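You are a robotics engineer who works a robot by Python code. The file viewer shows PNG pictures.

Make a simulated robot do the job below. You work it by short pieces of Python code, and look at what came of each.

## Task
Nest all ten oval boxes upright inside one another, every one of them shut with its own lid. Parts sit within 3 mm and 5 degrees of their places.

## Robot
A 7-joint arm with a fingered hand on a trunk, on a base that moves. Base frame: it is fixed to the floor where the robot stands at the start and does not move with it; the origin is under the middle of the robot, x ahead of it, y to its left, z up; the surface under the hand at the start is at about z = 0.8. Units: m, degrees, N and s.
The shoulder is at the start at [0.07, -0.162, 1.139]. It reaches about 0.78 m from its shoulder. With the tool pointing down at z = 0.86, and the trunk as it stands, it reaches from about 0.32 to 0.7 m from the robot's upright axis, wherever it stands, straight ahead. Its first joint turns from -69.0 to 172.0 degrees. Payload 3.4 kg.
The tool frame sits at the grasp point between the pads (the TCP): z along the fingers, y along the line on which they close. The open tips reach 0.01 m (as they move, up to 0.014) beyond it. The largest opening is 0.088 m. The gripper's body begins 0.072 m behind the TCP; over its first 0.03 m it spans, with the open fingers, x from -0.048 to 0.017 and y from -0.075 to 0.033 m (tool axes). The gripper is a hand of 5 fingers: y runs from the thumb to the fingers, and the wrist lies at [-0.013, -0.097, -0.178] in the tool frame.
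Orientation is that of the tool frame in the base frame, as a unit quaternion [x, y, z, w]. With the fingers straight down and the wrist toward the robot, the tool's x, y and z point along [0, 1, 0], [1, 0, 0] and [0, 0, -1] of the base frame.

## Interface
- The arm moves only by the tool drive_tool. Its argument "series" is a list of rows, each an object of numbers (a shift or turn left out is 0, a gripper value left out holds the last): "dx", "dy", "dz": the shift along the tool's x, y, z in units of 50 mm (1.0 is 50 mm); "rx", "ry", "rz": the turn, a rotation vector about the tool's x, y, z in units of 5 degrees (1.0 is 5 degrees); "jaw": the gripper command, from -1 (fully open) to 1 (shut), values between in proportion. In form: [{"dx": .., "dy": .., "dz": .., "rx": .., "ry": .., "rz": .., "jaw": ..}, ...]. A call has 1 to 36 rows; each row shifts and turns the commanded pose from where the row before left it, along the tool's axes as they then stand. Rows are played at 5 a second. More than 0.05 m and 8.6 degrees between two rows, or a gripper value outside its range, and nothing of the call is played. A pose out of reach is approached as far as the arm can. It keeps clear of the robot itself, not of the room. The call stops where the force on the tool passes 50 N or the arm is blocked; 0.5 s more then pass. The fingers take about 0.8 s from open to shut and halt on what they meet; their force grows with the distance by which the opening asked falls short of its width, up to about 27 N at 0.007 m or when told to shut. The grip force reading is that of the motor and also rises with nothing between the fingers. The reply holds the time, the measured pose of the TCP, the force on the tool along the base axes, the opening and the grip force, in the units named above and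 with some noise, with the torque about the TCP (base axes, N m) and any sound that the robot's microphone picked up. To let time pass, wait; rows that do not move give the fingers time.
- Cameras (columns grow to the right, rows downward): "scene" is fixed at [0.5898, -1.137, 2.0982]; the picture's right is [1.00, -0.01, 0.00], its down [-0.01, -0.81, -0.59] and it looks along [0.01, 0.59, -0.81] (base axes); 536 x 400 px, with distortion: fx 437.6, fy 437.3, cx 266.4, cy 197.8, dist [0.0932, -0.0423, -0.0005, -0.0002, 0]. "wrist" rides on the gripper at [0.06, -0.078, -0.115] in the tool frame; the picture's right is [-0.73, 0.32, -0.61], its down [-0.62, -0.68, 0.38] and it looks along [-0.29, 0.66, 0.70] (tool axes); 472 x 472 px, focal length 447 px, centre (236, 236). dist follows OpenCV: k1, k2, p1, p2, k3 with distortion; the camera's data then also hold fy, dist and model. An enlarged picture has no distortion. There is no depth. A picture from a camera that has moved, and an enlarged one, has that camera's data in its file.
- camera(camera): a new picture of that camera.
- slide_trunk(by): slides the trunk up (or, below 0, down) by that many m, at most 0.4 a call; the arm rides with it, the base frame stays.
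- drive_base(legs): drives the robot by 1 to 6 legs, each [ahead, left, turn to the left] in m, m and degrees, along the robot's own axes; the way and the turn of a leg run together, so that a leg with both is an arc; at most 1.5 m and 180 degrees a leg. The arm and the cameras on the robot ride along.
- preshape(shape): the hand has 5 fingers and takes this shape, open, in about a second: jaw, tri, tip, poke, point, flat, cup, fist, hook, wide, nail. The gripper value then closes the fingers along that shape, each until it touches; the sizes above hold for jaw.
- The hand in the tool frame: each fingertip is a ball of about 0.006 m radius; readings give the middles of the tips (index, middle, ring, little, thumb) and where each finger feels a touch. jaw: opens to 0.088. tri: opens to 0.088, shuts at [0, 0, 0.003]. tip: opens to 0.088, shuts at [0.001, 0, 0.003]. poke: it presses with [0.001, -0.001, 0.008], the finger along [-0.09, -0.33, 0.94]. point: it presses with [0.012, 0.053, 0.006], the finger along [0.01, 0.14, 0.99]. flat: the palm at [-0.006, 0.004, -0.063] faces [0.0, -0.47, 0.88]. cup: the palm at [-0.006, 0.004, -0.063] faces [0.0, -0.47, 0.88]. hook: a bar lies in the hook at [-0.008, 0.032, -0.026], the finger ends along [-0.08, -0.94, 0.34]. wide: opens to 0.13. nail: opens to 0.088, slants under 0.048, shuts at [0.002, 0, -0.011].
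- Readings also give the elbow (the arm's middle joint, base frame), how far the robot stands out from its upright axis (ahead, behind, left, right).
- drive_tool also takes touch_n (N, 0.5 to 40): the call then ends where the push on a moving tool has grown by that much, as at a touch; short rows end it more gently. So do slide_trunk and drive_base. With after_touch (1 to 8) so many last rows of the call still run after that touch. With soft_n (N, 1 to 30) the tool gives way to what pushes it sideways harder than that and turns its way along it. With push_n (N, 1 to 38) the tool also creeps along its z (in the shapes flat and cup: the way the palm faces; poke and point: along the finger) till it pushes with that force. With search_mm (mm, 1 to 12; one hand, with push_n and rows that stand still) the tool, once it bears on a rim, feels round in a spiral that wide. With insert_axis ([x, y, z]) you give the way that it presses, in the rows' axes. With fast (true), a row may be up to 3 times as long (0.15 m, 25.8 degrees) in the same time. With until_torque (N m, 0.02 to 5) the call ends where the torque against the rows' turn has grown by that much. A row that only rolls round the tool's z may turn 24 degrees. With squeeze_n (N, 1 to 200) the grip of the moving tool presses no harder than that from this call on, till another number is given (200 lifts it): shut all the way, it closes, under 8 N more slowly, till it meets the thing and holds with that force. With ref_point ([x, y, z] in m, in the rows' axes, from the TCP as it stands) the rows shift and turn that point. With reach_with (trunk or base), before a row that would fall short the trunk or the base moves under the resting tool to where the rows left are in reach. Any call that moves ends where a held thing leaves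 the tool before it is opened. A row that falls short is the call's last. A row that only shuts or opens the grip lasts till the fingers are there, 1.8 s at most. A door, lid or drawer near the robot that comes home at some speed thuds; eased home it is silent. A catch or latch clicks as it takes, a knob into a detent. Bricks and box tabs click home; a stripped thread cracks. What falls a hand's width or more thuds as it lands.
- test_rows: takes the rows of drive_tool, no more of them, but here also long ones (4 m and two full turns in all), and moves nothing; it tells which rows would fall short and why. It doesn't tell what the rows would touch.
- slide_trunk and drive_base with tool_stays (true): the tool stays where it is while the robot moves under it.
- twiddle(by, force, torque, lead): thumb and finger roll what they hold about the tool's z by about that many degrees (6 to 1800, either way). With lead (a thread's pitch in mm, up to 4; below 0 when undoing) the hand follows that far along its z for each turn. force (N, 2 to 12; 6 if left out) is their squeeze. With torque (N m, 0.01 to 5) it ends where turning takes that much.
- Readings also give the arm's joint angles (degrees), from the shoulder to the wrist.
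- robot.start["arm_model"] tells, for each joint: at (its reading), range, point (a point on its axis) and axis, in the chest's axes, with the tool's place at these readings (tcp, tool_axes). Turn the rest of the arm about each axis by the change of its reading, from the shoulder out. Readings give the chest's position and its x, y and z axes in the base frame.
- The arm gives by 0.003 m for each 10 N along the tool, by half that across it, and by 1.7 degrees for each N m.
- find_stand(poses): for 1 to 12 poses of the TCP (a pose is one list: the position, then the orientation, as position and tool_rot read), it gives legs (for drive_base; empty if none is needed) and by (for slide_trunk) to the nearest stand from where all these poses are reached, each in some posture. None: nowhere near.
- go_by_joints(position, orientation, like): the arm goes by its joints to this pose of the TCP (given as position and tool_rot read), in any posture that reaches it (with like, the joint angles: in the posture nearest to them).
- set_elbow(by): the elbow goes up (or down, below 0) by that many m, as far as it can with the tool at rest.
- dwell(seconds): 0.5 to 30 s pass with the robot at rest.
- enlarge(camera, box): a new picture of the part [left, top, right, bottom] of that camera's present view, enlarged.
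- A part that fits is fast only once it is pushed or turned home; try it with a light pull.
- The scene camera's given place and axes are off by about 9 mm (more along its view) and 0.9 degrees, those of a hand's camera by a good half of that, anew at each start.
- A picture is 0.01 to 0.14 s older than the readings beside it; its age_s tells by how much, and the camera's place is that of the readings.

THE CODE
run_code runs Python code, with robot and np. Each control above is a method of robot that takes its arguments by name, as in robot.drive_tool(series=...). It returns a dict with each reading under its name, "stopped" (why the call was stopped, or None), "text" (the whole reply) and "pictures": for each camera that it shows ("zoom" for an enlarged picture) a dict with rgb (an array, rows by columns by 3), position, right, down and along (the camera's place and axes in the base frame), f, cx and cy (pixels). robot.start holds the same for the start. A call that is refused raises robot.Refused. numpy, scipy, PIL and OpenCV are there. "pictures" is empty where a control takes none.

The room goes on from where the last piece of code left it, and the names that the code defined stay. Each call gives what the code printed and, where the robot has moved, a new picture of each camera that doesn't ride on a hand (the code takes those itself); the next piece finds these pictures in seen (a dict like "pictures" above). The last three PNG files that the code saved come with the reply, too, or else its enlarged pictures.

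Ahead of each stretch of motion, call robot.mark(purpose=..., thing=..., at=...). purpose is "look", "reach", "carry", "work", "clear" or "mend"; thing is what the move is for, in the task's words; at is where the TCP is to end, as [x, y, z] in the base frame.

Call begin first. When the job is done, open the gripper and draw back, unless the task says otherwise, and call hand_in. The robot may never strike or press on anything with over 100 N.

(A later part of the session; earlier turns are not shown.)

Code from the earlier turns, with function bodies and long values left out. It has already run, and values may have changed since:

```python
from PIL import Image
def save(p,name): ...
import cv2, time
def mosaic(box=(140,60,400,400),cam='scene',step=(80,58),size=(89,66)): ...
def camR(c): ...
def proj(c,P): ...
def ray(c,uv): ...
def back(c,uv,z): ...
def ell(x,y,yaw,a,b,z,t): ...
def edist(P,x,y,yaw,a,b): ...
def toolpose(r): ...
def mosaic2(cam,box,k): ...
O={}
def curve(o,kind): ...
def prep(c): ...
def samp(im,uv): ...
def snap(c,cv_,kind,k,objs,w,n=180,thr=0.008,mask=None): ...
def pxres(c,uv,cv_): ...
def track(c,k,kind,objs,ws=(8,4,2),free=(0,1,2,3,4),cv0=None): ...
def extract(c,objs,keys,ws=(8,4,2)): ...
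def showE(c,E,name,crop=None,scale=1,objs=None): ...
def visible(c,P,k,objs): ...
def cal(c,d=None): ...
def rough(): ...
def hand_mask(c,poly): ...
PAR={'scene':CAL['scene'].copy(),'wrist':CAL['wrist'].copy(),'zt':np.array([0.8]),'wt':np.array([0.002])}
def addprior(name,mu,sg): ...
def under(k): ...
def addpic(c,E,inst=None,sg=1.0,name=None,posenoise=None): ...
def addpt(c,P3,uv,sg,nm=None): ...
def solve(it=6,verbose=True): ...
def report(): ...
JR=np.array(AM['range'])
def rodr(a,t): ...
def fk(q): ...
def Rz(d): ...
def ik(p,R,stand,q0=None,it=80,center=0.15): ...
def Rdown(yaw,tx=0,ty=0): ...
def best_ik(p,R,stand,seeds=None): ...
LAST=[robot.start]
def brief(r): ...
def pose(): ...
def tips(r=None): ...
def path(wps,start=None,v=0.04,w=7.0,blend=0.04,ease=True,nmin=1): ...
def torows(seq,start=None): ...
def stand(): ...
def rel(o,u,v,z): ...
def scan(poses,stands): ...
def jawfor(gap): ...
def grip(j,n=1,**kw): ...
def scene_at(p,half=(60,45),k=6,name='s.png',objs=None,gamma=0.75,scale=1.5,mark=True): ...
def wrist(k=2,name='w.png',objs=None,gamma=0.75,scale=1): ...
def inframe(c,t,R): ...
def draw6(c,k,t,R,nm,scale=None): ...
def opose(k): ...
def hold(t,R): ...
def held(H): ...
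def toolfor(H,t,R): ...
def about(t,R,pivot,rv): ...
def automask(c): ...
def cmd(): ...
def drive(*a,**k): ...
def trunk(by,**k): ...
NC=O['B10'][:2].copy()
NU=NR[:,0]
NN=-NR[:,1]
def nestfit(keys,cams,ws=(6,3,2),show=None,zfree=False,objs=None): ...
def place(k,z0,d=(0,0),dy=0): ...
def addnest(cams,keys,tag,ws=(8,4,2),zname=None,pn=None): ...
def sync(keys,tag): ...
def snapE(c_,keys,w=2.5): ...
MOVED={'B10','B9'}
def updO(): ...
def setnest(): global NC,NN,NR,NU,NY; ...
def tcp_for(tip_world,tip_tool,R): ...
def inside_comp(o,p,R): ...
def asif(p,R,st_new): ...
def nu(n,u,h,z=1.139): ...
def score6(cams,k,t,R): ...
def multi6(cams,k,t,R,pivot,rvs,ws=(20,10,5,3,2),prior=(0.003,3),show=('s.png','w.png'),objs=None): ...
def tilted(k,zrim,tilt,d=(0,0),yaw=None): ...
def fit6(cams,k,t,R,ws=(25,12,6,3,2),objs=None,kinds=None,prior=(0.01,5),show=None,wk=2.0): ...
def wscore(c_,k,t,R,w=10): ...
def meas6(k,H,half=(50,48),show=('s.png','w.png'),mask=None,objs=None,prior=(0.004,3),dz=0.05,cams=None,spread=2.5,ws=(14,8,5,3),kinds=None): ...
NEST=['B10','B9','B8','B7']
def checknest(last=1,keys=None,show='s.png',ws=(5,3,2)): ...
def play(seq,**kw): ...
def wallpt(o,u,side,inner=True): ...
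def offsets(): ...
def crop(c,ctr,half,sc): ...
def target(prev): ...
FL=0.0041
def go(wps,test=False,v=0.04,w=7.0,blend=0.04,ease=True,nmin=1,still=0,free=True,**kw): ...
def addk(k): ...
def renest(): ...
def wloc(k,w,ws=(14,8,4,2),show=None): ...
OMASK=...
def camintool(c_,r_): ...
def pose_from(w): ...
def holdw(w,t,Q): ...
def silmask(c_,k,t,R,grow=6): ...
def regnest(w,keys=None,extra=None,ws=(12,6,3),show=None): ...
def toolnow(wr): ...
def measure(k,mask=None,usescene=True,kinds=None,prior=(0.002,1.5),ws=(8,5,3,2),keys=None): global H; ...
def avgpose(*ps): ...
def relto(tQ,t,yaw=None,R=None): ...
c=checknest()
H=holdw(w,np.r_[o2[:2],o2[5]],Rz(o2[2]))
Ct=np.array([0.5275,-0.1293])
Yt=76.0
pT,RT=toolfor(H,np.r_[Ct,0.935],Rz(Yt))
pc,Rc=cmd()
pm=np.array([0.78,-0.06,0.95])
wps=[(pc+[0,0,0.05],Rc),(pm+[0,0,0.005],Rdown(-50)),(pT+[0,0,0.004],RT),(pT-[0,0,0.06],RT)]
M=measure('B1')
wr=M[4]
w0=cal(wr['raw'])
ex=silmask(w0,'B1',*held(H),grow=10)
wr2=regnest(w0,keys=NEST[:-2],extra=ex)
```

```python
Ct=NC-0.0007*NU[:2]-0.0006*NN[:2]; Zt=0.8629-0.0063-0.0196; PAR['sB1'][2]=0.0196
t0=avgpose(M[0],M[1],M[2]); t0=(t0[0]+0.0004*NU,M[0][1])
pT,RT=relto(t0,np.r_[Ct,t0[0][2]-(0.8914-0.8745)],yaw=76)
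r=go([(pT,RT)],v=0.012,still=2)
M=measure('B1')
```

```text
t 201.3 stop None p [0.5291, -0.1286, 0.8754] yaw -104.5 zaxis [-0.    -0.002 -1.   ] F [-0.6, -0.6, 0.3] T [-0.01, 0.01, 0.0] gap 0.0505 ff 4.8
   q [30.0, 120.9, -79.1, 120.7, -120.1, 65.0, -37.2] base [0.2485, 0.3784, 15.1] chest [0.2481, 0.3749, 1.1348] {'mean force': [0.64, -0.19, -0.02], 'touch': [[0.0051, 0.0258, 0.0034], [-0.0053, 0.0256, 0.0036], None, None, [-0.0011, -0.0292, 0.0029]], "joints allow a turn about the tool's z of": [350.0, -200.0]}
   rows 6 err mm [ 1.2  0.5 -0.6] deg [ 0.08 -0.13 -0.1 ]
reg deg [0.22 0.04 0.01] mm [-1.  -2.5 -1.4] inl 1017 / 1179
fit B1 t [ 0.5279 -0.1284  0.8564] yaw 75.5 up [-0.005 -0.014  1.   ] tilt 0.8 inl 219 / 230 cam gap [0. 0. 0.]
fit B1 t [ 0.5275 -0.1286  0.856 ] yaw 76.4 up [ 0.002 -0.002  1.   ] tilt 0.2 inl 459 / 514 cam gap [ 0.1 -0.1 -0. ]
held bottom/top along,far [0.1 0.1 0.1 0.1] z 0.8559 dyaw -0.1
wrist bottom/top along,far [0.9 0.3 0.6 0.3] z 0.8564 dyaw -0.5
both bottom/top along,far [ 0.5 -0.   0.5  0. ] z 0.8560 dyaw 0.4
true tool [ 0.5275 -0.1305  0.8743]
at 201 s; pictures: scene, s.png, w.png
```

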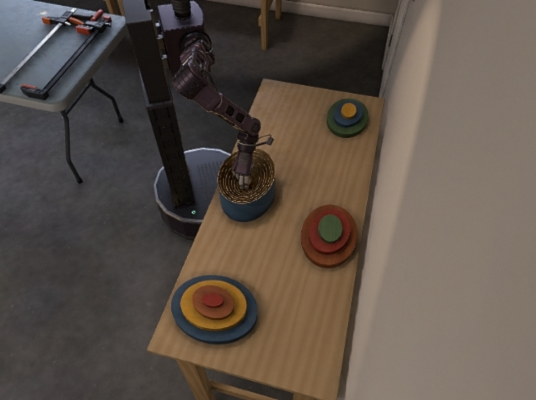

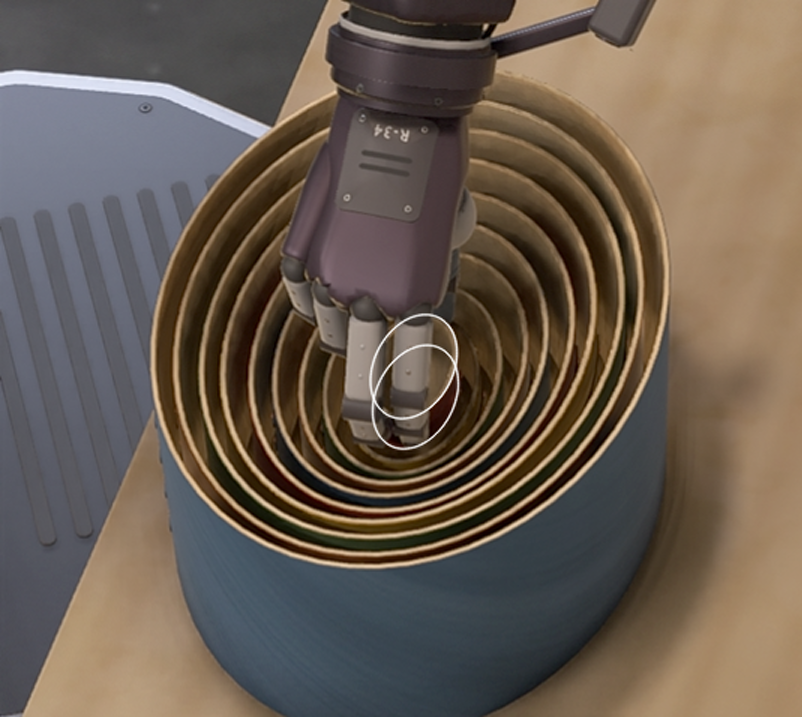

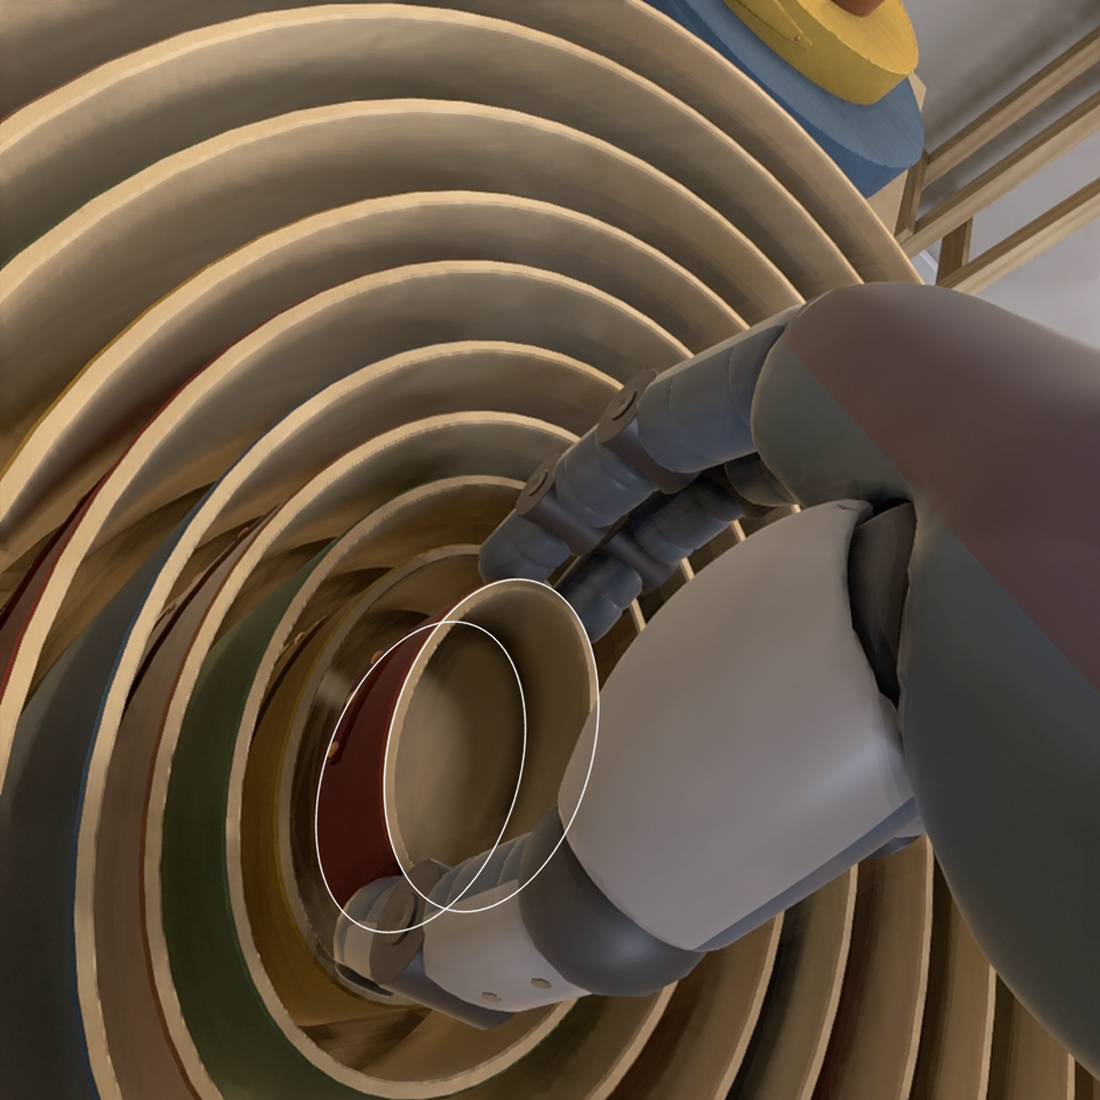

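```python
robot.mark(purpose='clear',thing='red box 1',at=[0.52,-0.14,0.96])
grip(jawfor(0.057),n=1)
addk('B1'); MOVED.add('B1')
w=wrist(name=None); w['mask']=OMASK
wr=regnest(w,keys=NEST[:-1])
nestfit(['B1'],[wr],ws=(8,5,3,2),objs=NEST,zfree=False,show=['w.png'])
```

```text
t 202.5 stop None p [0.5292, -0.1286, 0.8755] yaw -104.5 zaxis [-0.    -0.002 -1.   ] F [0.9, -0.2, -0.5] T [0.01, 0.01, 0.01] gap 0.0589 ff 0.1
   q [30.0, 120.9, -79.1, 120.7, -120.1, 65.0, -37.2] base [0.2485, 0.3784, 15.1] chest [0.2481, 0.3749, 1.1348] {'mean force': [0.03, -0.13, -0.19], "joints allow a turn about the tool's z of": [350.0, -200.0]}
   tips [[0.008, 0.0354, 0.0035], [-0.0067, 0.0336, 0.0027], [-0.0198, -0.0062, -0.0486], [-0.0302, -0.0084, -0.0545], [-0.0005, -0.0364, 0.0027]]
reg deg [0.25 0.04 0.03] mm [-1.1 -2.4 -1.3] inl 1069 / 1210
B1 along 0.2 far -0.9 mm yaw 3.3 ztop 0.8566 inl 260 / 264
at 202 s; pictures: scene, w.png
```

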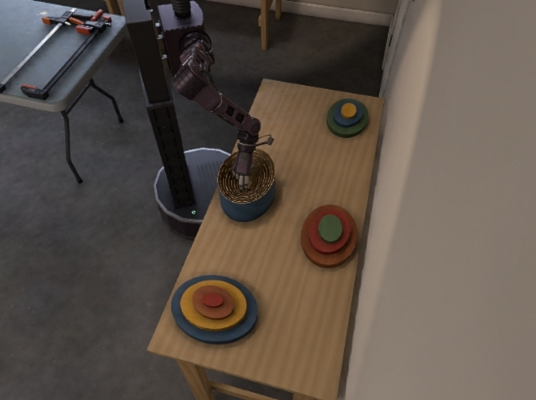

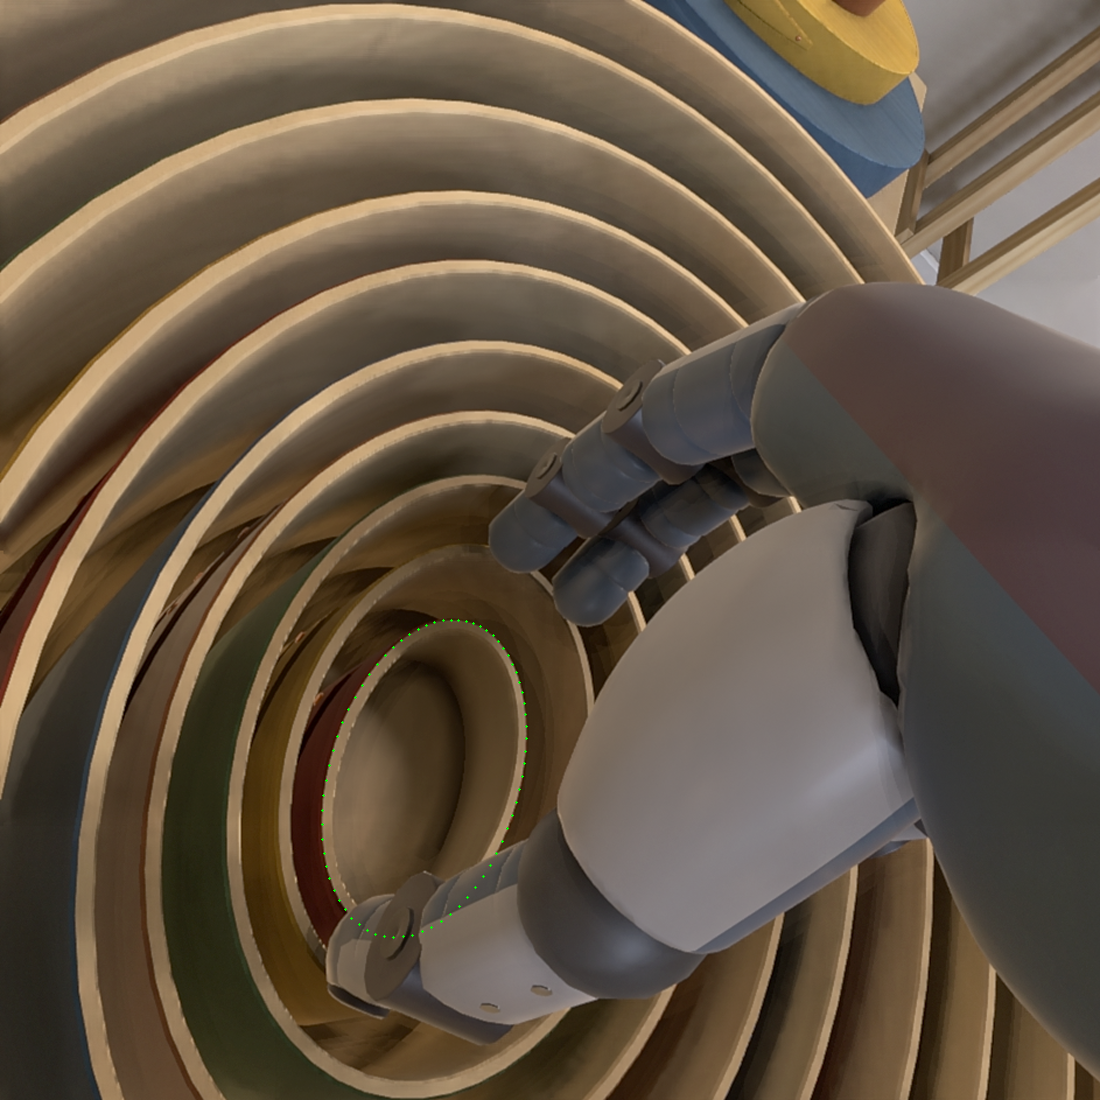

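```python
def trywps(pre,wps,st,verbose=False):
    """pre: way points before the drive (base frame), wps: those after the drive to st"""
    al=list(pre)+[asif(p,R,st) for p,R in wps]
    start=cmd(); seq=path(al,start=start,v=0.1,w=18,blend=0.0,ease=False); rows=torows(seq,start)
    t=robot.test_rows(series=rows[:36])['text'].split('\nfingertips')[0]
    return len(rows),t if verbose else t[:230]
oL=O['L1']; pA=np.r_[oL[:2],0.872]; Rg=Rdown(oL[2]-270)
pc,Rc=cmd()
wps=[(pA+[0,0,0.09],Rg),(pA,Rg),(pA+[0,0,0.09],Rg),(np.r_[NC,0.96],Rdown(-14)),(np.r_[NC,0.872],Rdown(-14))]
for st in [(0.027,0.096,30),(0.027,0.096,15),(0.027,0.096,0),(0.027,0.096,-15),(0.05,0.05,15),(0.05,0.05,30),(0.0,0.0,15),(0.1,0.075,-15)]:
    print(st,trywps([(pc+[0,0,0.08],Rc)],wps,np.array(st)))
print(JR)
```

```text
(0.027, 0.096, 30) (23, 'every row is in reach')
(0.027, 0.096, 15) (23, 'every row is in reach')
(0.027, 0.096, 0) (24, 'would fall short: row 10 (row 10: joint 1 at its end (1 is at the shoulder); short by 0.014 m and 0.0 degrees; another posture of the arm reaches the last pose; with reach_with the robot looks for a place from which the rows are i')
(0.027, 0.096, -15) (27, 'would fall short: row 11, 12, 13 (row 11: joint 1, 2 at its end (1 is at the shoulder); short by 0.007 m and 1.0 degrees; another posture of the arm reaches the last pose; with reach_with the robot looks for a place from which the')
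(0.05, 0.05, 15) (21, 'every row is in reach')
(0.05, 0.05, 30) (23, 'every row is in reach')
(0.0, 0.0, 15) (22, 'every row is in reach')
(0.1, 0.075, -15) (25, 'would fall short: row 25 (row 25: joint 1, 2 at its end (1 is at the shoulder); short by 0.024 m and 0.0 degrees; another posture of the arm reaches the last pose; with reach_with the robot looks for a place from which the rows ar')
[[ -66.  170.]
 [ -23.  147.]
 [-147.  147.]
 [   2.  144.]
 [-164.  164.]
 [ -81.   81.]
 [-172.  172.]]
at 202 s; pictures: scene
```

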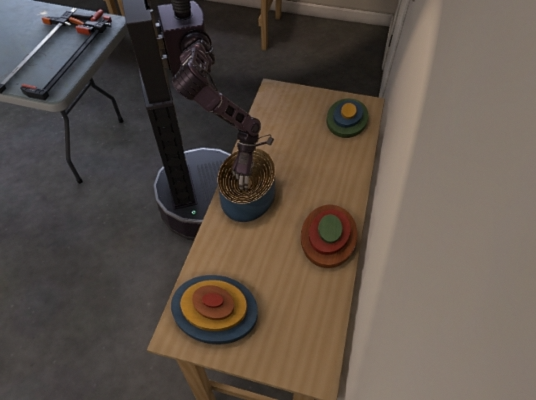

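```python
stA=np.array([0.03,0.03,20.])
print(trywps([(pc+[0,0,0.08],Rc)],wps,stA))
p1,R1=asif(pA+[0,0,0.09],Rg,stA); print(p1)
r=go([(pc+[0,0,0.07],Rc),(p1,R1,jawfor(0.056))],v=0.04)
robot.mark(purpose='reach',thing='red lid 1',at=[float(x) for x in pA])
r=drive(*stA)
c=checknest(); offsets()
w=wrist(name='w.png',objs={k:O[k] for k in('L1','L4','L7','L10')})
```

```text
(21, 'every row is in reach')
[ 0.60080635 -0.27108193  0.962     ]
t 204.6 stop None p [0.6016, -0.2699, 0.9621] yaw -103.9 zaxis [-0.    -0.002 -1.   ] F [0.2, -0.3, 0.1] T [0.01, 0.04, 0.0] gap 0.0573 ff 0.1
   q [27.0, 115.2, -63.1, 77.3, -99.1, 64.9, -81.6] base [0.2485, 0.3785, 15.1] chest [0.2498, 0.3744, 1.1334] {"joints allow a turn about the tool's z of": [40.0, -60.0]}
   rows 8 err mm [0.8 1.2 0.1] deg [-0.11  0.01  0.01]
t 207.2 stop None p [0.4368, -0.5795, 0.9615] yaw -98.9 zaxis [-0.    -0.004 -1.   ] F [-0.2, -0.5, 0.1] T [0.0, -0.03, -0.03] gap 0.0573 ff 0.1
   q [27.0, 115.3, -63.1, 77.5, -99.2, 64.8, -81.3] base [0.0293, 0.0347, 20.2] chest [0.0318, 0.0316, 1.1325] 
B10 along 0.0 far 0.0 mm yaw -0.1 ztop 0.9141 inl 361 / 361
B9 along -1.2 far -0.6 mm yaw -0.3 ztop 0.9077 inl 361 / 361
B8 along 0.0 far 0.2 mm yaw -3.2 ztop 0.9013 inl 361 / 361
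B7 along 0.5 far -1.8 mm yaw -2.9 ztop 0.8949 inl 361 / 361
B6 along -0.3 far -0.5 mm yaw -2.3 ztop 0.8885 inl 361 / 361
B5 along 0.5 far -1.6 mm yaw -1.1 ztop 0.8822 inl 361 / 361
B4 along 0.2 far -0.6 mm yaw -2.3 ztop 0.8758 inl 361 / 361
B3 along -1.2 far -1.0 mm yaw 1.0 ztop 0.8694 inl 361 / 361
B2 along -1.4 far -0.8 mm yaw 1.0 ztop 0.8629 inl 361 / 361
B1 along -0.2 far -1.0 mm yaw 3.1 ztop 0.8566 inl 361 / 361
B10 abs 0.0 0.0 yaw -0.1
B9 abs -1.2 -0.6 yaw -0.3  rel -1.2 -0.6 |1.4| yaw -0.3
B8 abs 0.0 0.2 yaw -3.2  rel 1.2 0.8 |1.5| yaw -2.9
B7 abs 0.5 -1.8 yaw -2.9  rel 0.5 -1.9 |2.0| yaw 0.3
B6 abs -0.3 -0.5 yaw -2.3  rel -0.8 1.2 |1.4| yaw 0.6
B5 abs 0.5 -1.6 yaw -1.1  rel 0.7 -1.1 |1.3| yaw 1.3
B4 abs 0.2 -0.6 yaw -2.3  rel -0.3 1.0 |1.0| yaw -1.2
B3 abs -1.2 -1.0 yaw 1.0  rel -1.4 -0.4 |1.4| yaw 3.3
B2 abs -1.4 -0.8 yaw 1.0  rel -0.2 0.2 |0.3| yaw 0.0
B1 abs -0.2 -1.0 yaw 3.1  rel 1.2 -0.2 |1.2| yaw 2.1
at 207 s; pictures: scene, s.png, w.png
```

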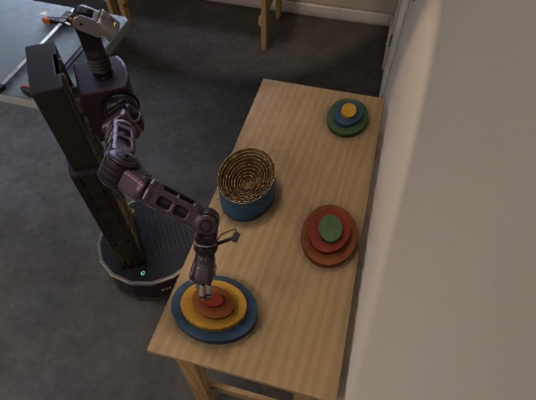

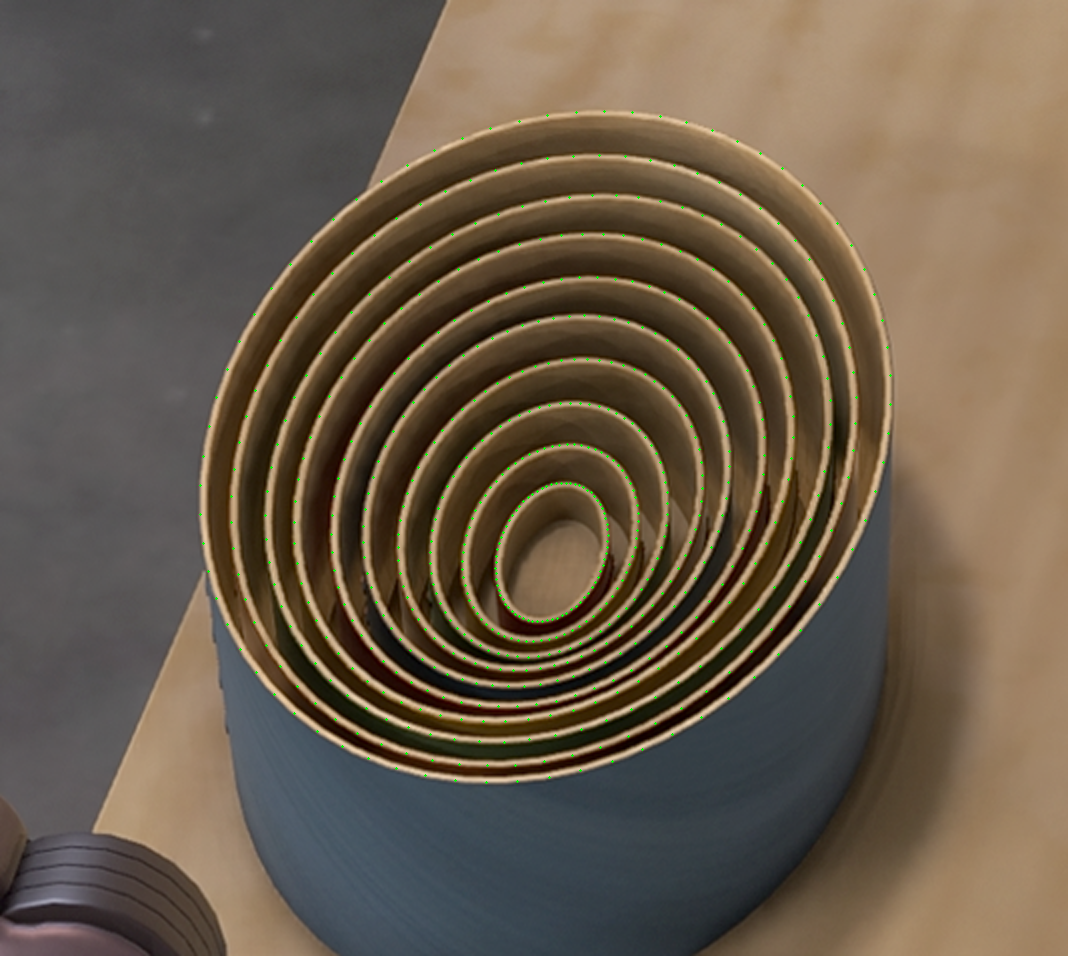

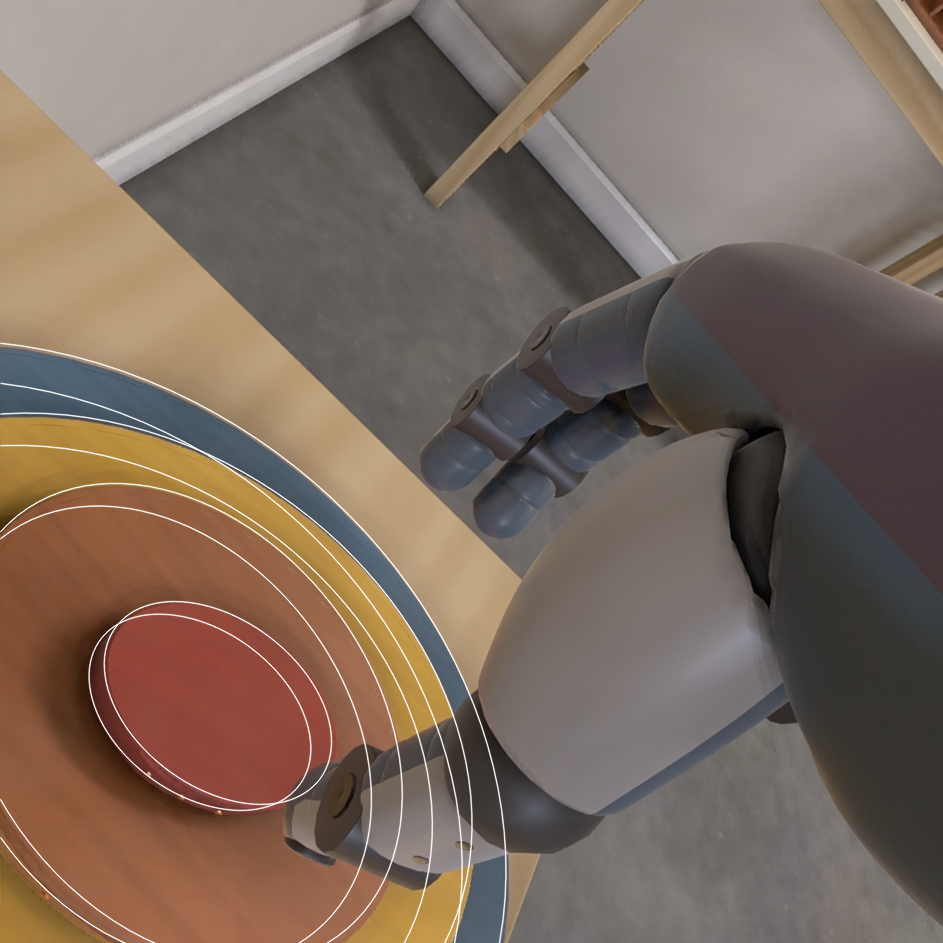

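```python
def hmask(w,r=None):
    r=r or LAST[0]; m=OMASK.astype(np.uint8).copy(); p,R=pose_from(w); T=p+np.array(r['fingertips'])@R.T
    for i,anchor in((0,(600,350)),(1,(620,430)),(4,(520,770))):
        u=proj(w,T[i])[0]; d=np.linalg.norm(T[i]-w['position']); rad=int(w['f']*(0.0085 if i==4 else 0.007)/d)
        cv2.line(m,tuple(int(x) for x in u),anchor,1,2*rad+(22 if i==4 else 6))
    return m.astype(bool)
w['mask']=hmask(w)
o=wloc('L1',w); print(o)
Rg=Rdown(o[2]-270)
r=go([(np.r_[o[:2],0.890],Rg)],still=2,v=0.03)
w=wrist(name=None); w['mask']=hmask(w)
o=wloc('L1',w,show=['w.png']); print(o)
o4=wloc('L4',w); print(o4)
im=w['rgb'].copy(); im[w['mask']]//=2; Image.fromarray(im).resize((472,472)).save('m.png')
```

```text
fit L1 t [ 0.4353 -0.5825  0.8663] yaw 170.9 up [-0.003 -0.     1.   ] tilt 0.2 inl 176 / 190 cam gap [-0.  0.  0.]
[ 4.35256713e-01 -5.82455627e-01  1.70857930e+02  3.15649716e-02
  2.06764827e-02  8.66342698e-01  8.77342698e-01]
t 208.7 stop None p [0.4347, -0.5853, 0.8887] yaw -99.3 zaxis [ 0.002 -0.002 -1.   ] F [-1.2, -1.2, 0.4] T [0.02, -0.01, 0.0] gap 0.0573 ff 0.1
   q [25.1, 108.6, -70.0, 75.2, -102.3, 56.9, -74.8] base [0.0293, 0.0347, 20.2] chest [0.0304, 0.0319, 1.134] {'mean force': [-0.29, 0.15, 0.08], "joints allow a turn about the tool's z of": [30.0, -50.0]}
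   rows 7 err mm [-0.6 -2.8 -1.3] deg [-0.12 -0.11 -0.15]
fit L1 t [ 0.4361 -0.5846  0.8668] yaw 170.9 up [ 0.    -0.001  1.   ] tilt 0.0 inl 133 / 145 cam gap [ 0. -0.  0.]
[ 4.36077363e-01 -5.84580688e-01  1.70936856e+02  3.15649716e-02
  2.06764827e-02  8.66763357e-01  8.77763357e-01]
fit L4 t [ 0.4359 -0.585   0.8488] yaw 155.0 up [-0.     0.001  1.   ] tilt 0.0 inl 109 / 114 cam gap [ 0. -0.  0.]
[ 4.35851429e-01 -5.85002236e-01  1.55021672e+02  6.61294757e-02
  4.83357726e-02  8.48811201e-01  8.64989664e-01]
at 209 s; pictures: scene, w.png, m.png
```

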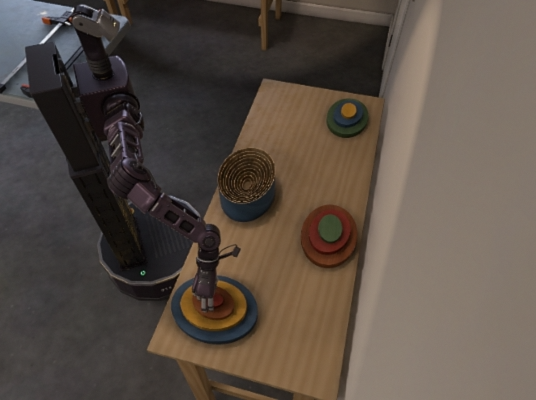

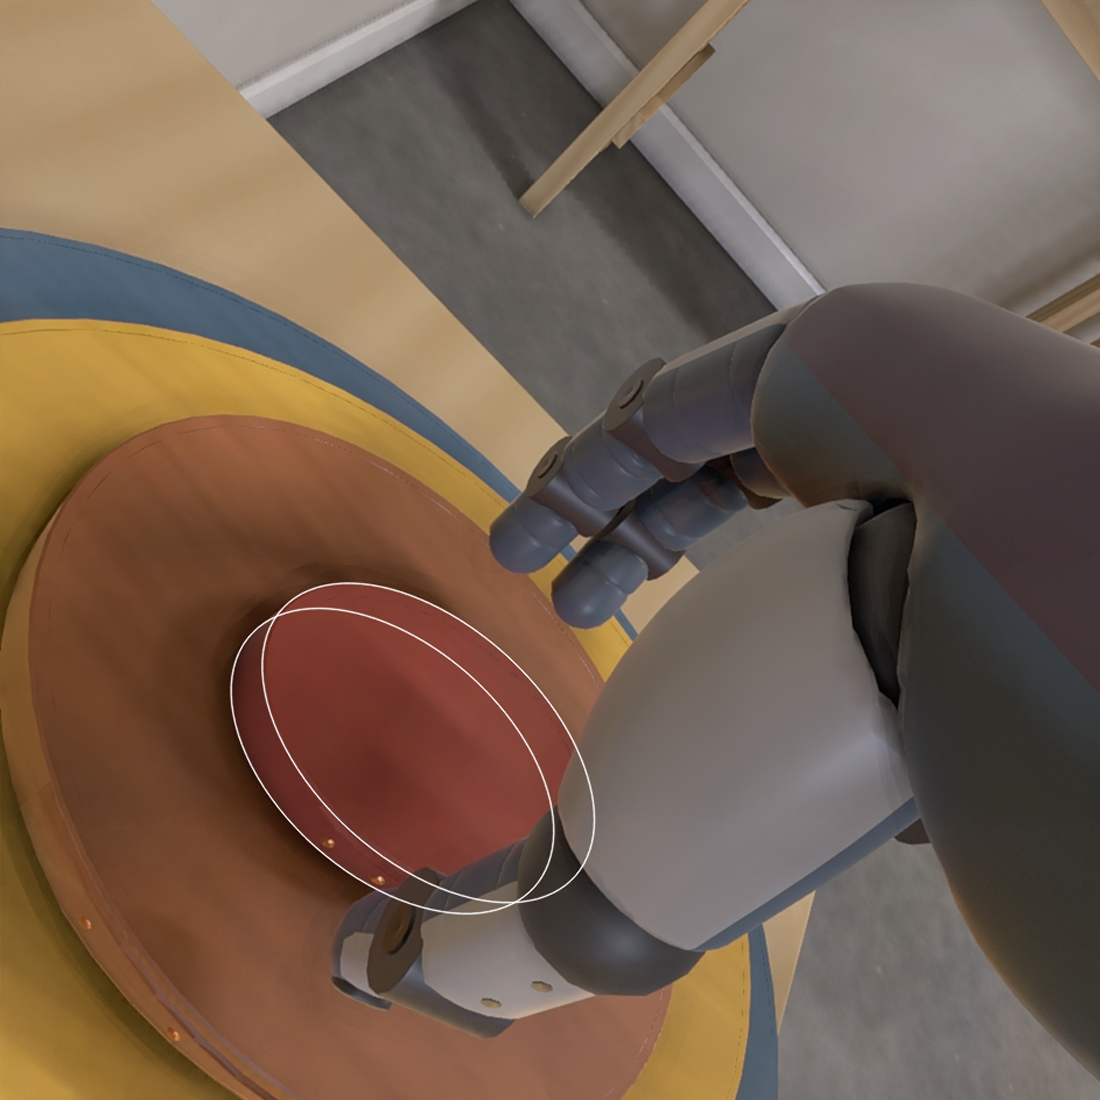

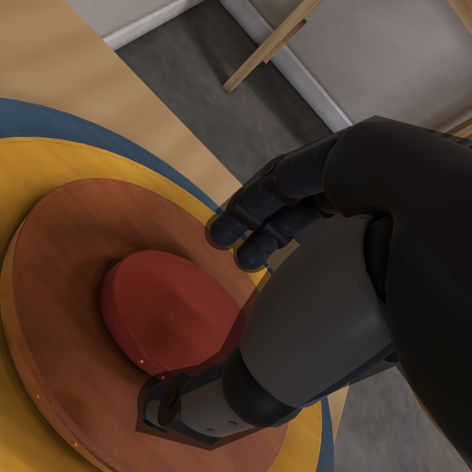

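```python
PAR['sL1'][2]=0.0122; O['L1'][6]=O['L1'][5]+0.0122
o=wloc('L1',w); print(o)
Rg=Rdown(o[2]-270)
r=go([(np.r_[o[:2]+Rg[:2,1]*0.0003,0.8762],Rg,jawfor(0.050))],v=0.012,still=2)
p,R=pose(); print('off',np.round(R.T@(np.r_[o[:2],o[6]]-p)*1e3,1))
grip(1,squeeze_n=4)
w=wrist(name=None); w['mask']=hmask(w)
O['L1t']=o; PAR['sL1t']=PAR['sL1']
o2=wloc('L1t',w,ws=(10,6,3,2),show=['w.png']); print(o2); del O['L1t']
H=holdw(w,np.r_[o2[:2],o2[5]],Rz(o2[2])); print(H)
```

```text
fit L1 t [ 0.4357 -0.5853  0.8646] yaw 170.9 up [0.003 0.005 1.   ] tilt 0.4 inl 127 / 146 cam gap [ 0. -0.  0.]
[ 4.35716581e-01 -5.85252089e-01  1.70885075e+02  3.15649716e-02
  2.06764827e-02  8.64626389e-01  8.76826389e-01]
t 210.0 stop None p [0.4347, -0.5855, 0.8766] yaw -99.3 zaxis [ 0.002 -0.002 -1.   ] F [0.7, 0.1, -0.5] T [0.04, -0.01, -0.01] gap 0.0501 ff 0.0
   q [24.6, 106.9, -70.5, 73.9, -102.9, 55.9, -74.0] base [0.0293, 0.0347, 20.2] chest [0.0304, 0.032, 1.134] {'mean force': [0.24, -0.42, -0.15], "joints allow a turn about the tool's z of": [30.0, -40.0]}
   rows 6 err mm [-1.   0.   0.4] deg [-0.12 -0.11 -0.17]
off [ 1.  -0.4 -0.2]
t 211.2 stop None p [0.4348, -0.5855, 0.8768] yaw -99.3 zaxis [ 0.002 -0.002 -1.   ] F [0.2, -1.2, 0.4] T [-0.01, -0.03, -0.02] gap 0.0359 ff 3.5
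   q [24.6, 106.9, -70.5, 73.9, -102.9, 55.9, -74.0] base [0.0293, 0.0347, 20.2] chest [0.0305, 0.032, 1.134] {'mean force': [0.34, -0.14, 0.02], 'touch': [[0.0069, 0.0189, 0.004], [-0.0069, 0.0202, 0.0038], None, None, [-0.0003, -0.0225, 0.0029]], "joints allow a turn about the tool's z of": [30.0, -40.0]}
   tips [[0.0076, 0.0243, 0.0041], [-0.0066, 0.0237, 0.0047], [-0.0209, -0.0063, -0.0478], [-0.0312, -0.0072, -0.0537], [-0.0004, -0.0264, 0.0029]]
fit L1t t [ 0.4352 -0.5822  0.8623] yaw 170.9 up [0.004 0.004 1.   ] tilt 0.3 inl 92 / 99 cam gap [-0.  0. -0.]
[ 4.35159782e-01 -5.82246535e-01  1.70900027e+02  3.15649716e-02
  2.06764827e-02  8.62255591e-01  8.74455591e-01]
(array([-8.42800216e-05, -6.63967428e-04,  1.35478793e-02]), array([[-9.99996900e-01, -6.33357170e-04,  2.40788851e-03],
       [-6.31881604e-04,  9.99999612e-01,  6.13516654e-04],
       [-2.40827615e-03,  6.11993251e-04, -9.99996913e-01]]))
at 211 s; pictures: scene, w.png
```

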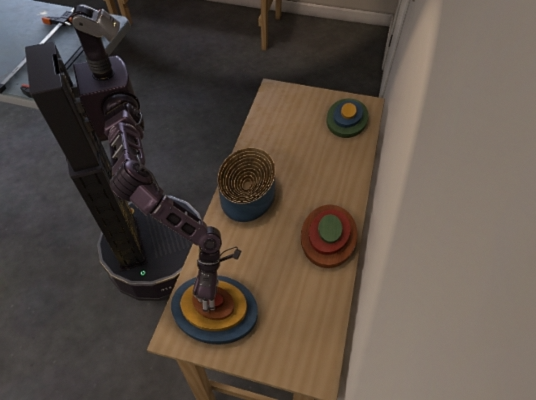

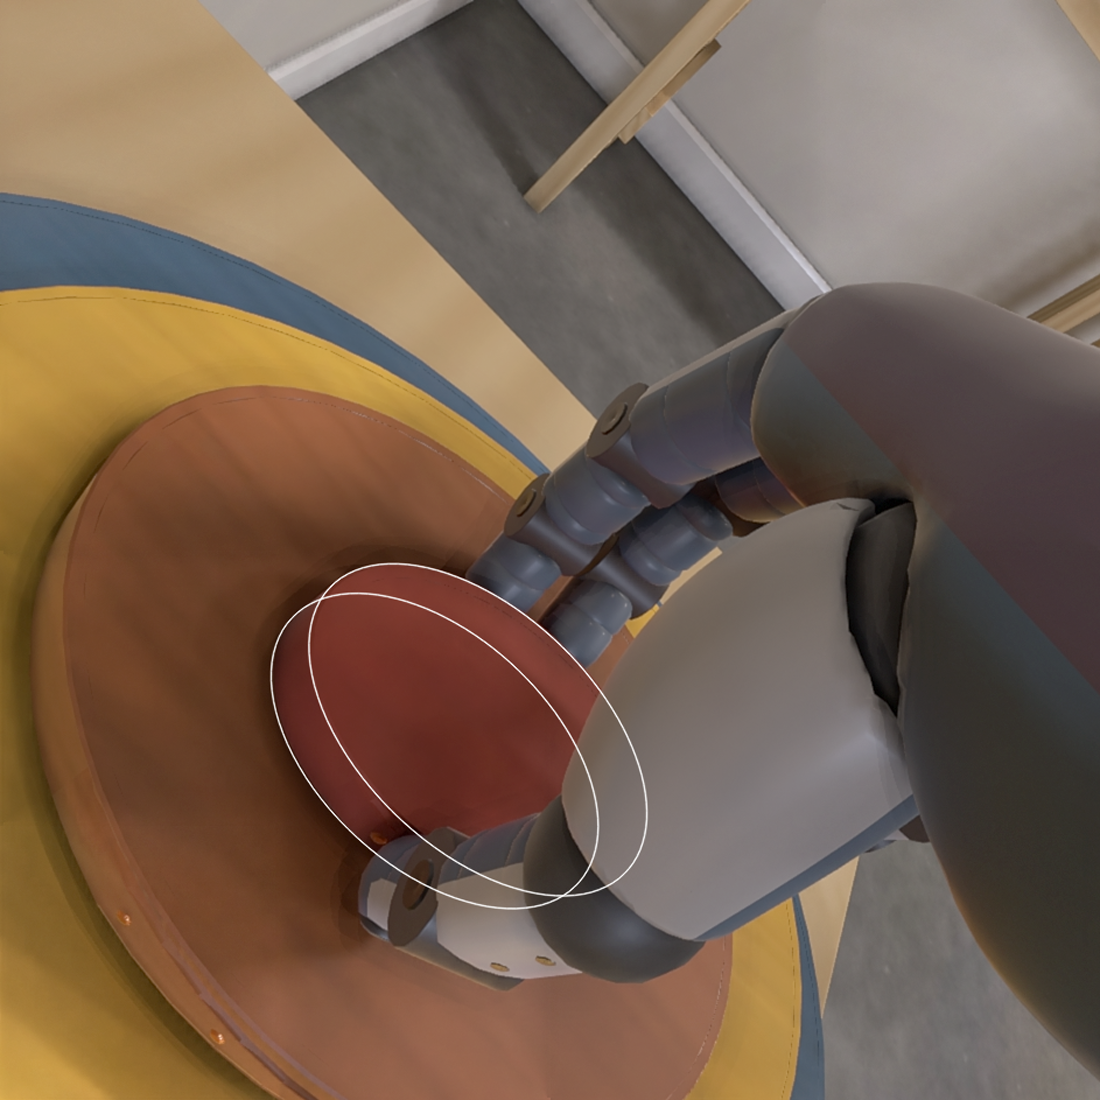

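```python
H=(np.array([0.0002,-0.0005,0.0128]),H[1])
def ltarget(k):
    b=O['B'+k[1:]]; return b[:2].copy(), b[2], b[6]+0.004-PAR['s'+k][2]
Ct,Yt,Zt=ltarget('L1'); Yt-=0.8
def aim(H,t,yaw,toolyaw):
    best=min((toolfor(H,t,Rz(yaw+a)) for a in(0,180)),key=lambda pr:abs((np.degrees(np.arctan2(pr[1][1,1],pr[1][0,1]))-toolyaw+180)%360-180)); return best
pT,RT=aim(H,np.r_[Ct,0.94],Yt,-14); print(pT,RT[:,1])
pc,Rc=cmd()
wps=[(pc+[0,0,0.04],Rc),(np.array([0.50,-0.36,0.955]),Rdown(-58)),(pT,RT),(pT-[0,0,0.062],RT)]
go(wps,test=True,v=0.04,w=7.5,blend=0.03)
robot.mark(purpose='carry',thing='red lid 1',at=[float(Ct[0]),float(Ct[1]),0.874])
r=go(wps,v=0.04,w=7.5,still=2,blend=0.03)
w=wrist(name=None); HM=hmask(w)
M=measure('L1',mask=HM)
```

```text
[ 0.52755686 -0.12891663  0.95279979] [ 9.79389251e-01 -2.01980984e-01  6.13516654e-04]
17 every row is in reach
t 215.1 stop None p [0.5289, -0.1285, 0.8921] yaw -11.9 zaxis [-0.    0.01 -1.  ] F [-0.2, 0.2, 0.7] T [-0.02, -0.02, 0.0] gap 0.0361 ff 3.9
   q [-39.9, 113.6, 13.0, 131.9, -138.8, 61.4, -70.4] base [0.0293, 0.0347, 20.2] chest [0.0311, 0.0323, 1.1372] {'mean force': [0.7, 0.57, -0.09], 'touch': [[0.0069, 0.0189, 0.0032], [-0.0063, 0.0178, 0.0035], None, None, [0.0, -0.0217, 0.0032]], "joints allow a turn about the tool's z of": [360.0, -140.0]}
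   rows 19 err mm [1.3 0.4 1.3] deg [ 0.44  0.09 -0.28]
reg deg [-0.01 -0.06 -0.02] mm [ 0.  -2.1  0.2] inl 945 / 1169
fit L1 t [ 0.5299 -0.1302  0.8772] yaw 76.8 up [-0.024  0.014  1.   ] tilt 1.6 inl 100 / 105 cam gap [ 0. -0. -0.]
fit L1 t [ 0.5279 -0.1297  0.8796] yaw 76.3 up [-0.009  0.025  1.   ] tilt 1.5 inl 233 / 270 cam gap [0.4 0.  0.1]
held bottom/top along,far [-0.3  2.1 -0.4  2.1] z 0.8788 dyaw -0.1
wrist bottom/top along,far [-0.9  3.1 -0.8  2.7] z 0.8772 dyaw -1.5
both bottom/top along,far [-0.9  1.  -0.6  0.8] z 0.8796 dyaw -2.0
true tool [ 0.5295 -0.1298  0.8916]
at 215 s; pictures: scene, s.png, w.png
```

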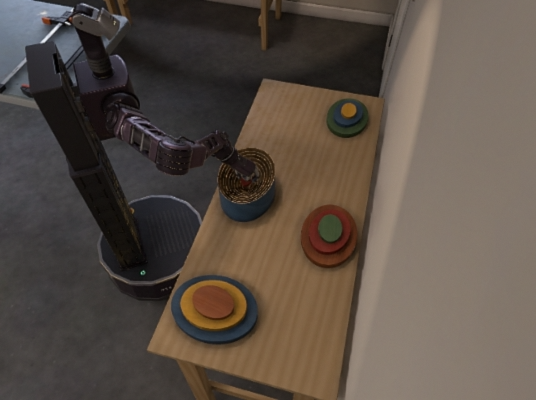

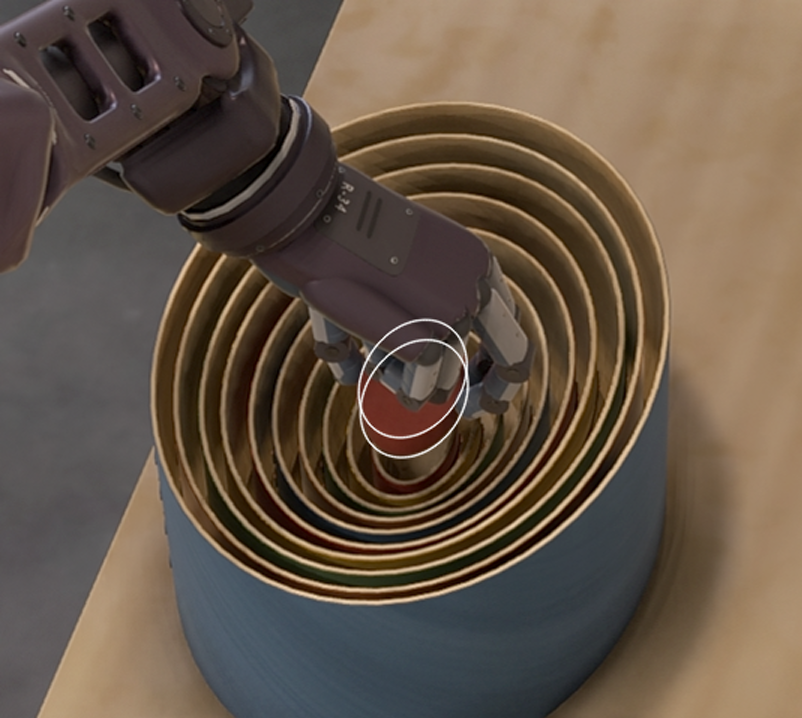

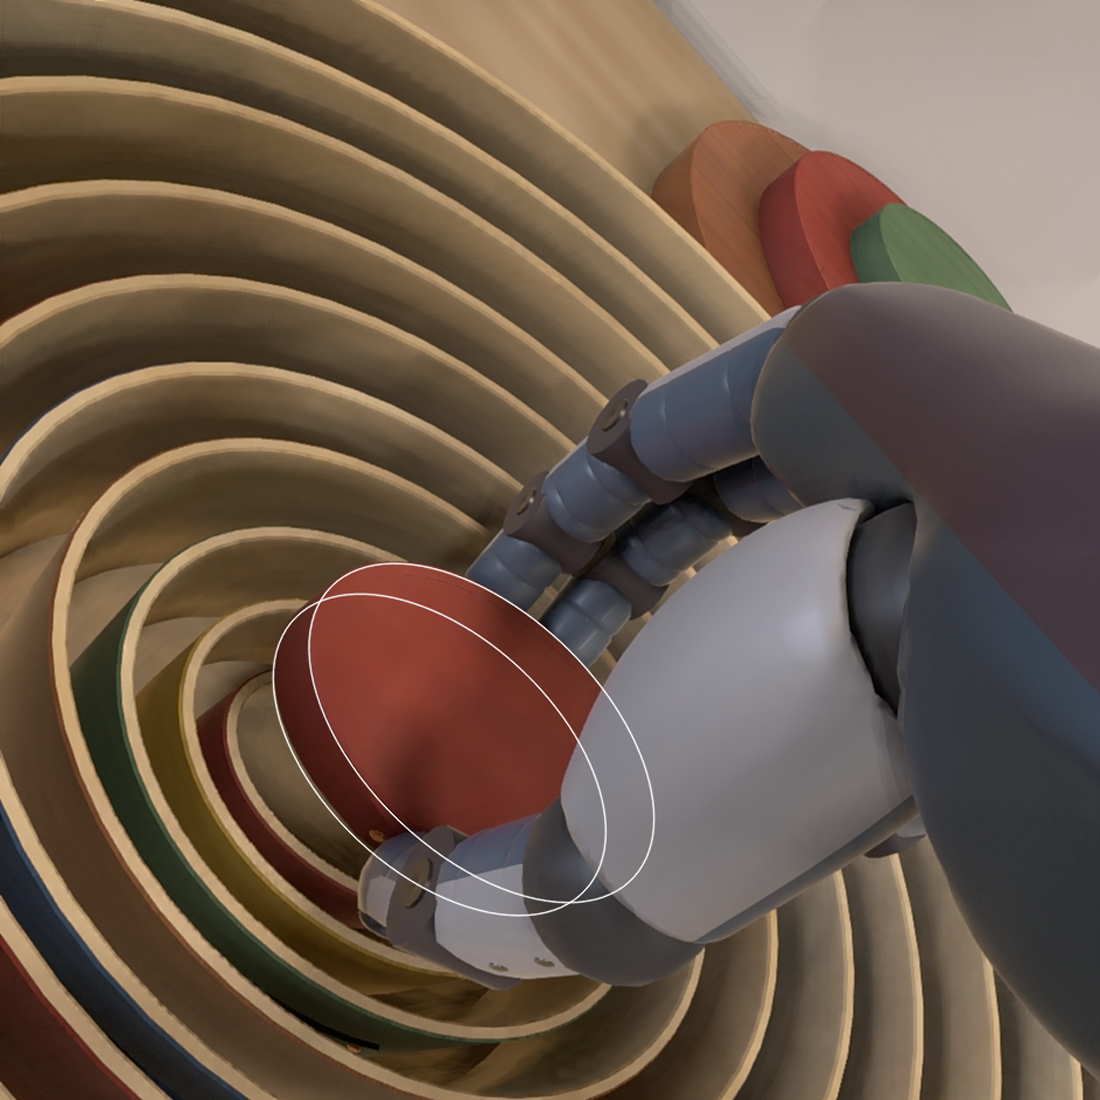

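```python
print(LAST[0]['elbow'])
t0=avgpose(M[0],M[2],M[2]); t0=(t0[0],Rz(-1.0)@M[0][1])
pT,RT=relto(t0,np.r_[Ct,t0[0][2]-(0.8916-0.878)])
r=go([(pT,RT)],v=0.012,still=2)
M=measure('L1',mask=HM)
```

```text
[0.3441, -0.3183, 1.2217]
t 217.0 stop None p [0.5271, -0.1278, 0.8799] yaw -10.9 zaxis [-0.001  0.004 -1.   ] F [0.7, -0.8, 0.0] T [0.03, 0.01, -0.05] gap 0.0361 ff 3.9
   q [-43.5, 113.9, 13.6, 131.5, -141.9, 60.8, -68.8] base [0.0293, 0.0347, 20.2] chest [0.0311, 0.0323, 1.1372] {'mean force': [-0.16, 0.11, -0.14], 'touch': [[0.0068, 0.0182, 0.0033], [-0.0069, 0.0193, 0.0028], None, None, [-0.0003, -0.0219, 0.0031]], "joints allow a turn about the tool's z of": [360.0, -140.0]}
   rows 6 err mm [-0.2 -0.3  1.9] deg [ 0.26  0.06 -0.14]
reg deg [0.06 0.03 0.04] mm [ 1.1 -2.3 -0.7] inl 812 / 1076
fit L1 t [ 0.5257 -0.1285  0.8671] yaw 79.5 up [ 0.006 -0.006  1.   ] tilt 0.5 inl 71 / 85 cam gap [-0.  0.  0.]
fit L1 t [ 0.5254 -0.1284  0.8671] yaw 79.3 up [ 0.008 -0.013  1.   ] tilt 0.9 inl 238 / 292 cam gap [0.1 0.1 0. ]
held bottom/top along,far [-0.4  0.  -0.4  0.1] z 0.8658 dyaw 0.9
wrist bottom/top along,far [-0.3 -1.4 -0.3 -1.3] z 0.8671 dyaw 1.2
both bottom/top along,far [-0.2 -1.7 -0.3 -1.5] z 0.8671 dyaw 1.0
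true tool [ 0.5275 -0.1293  0.8786]
at 217 s; pictures: scene, s.png, w.png
```

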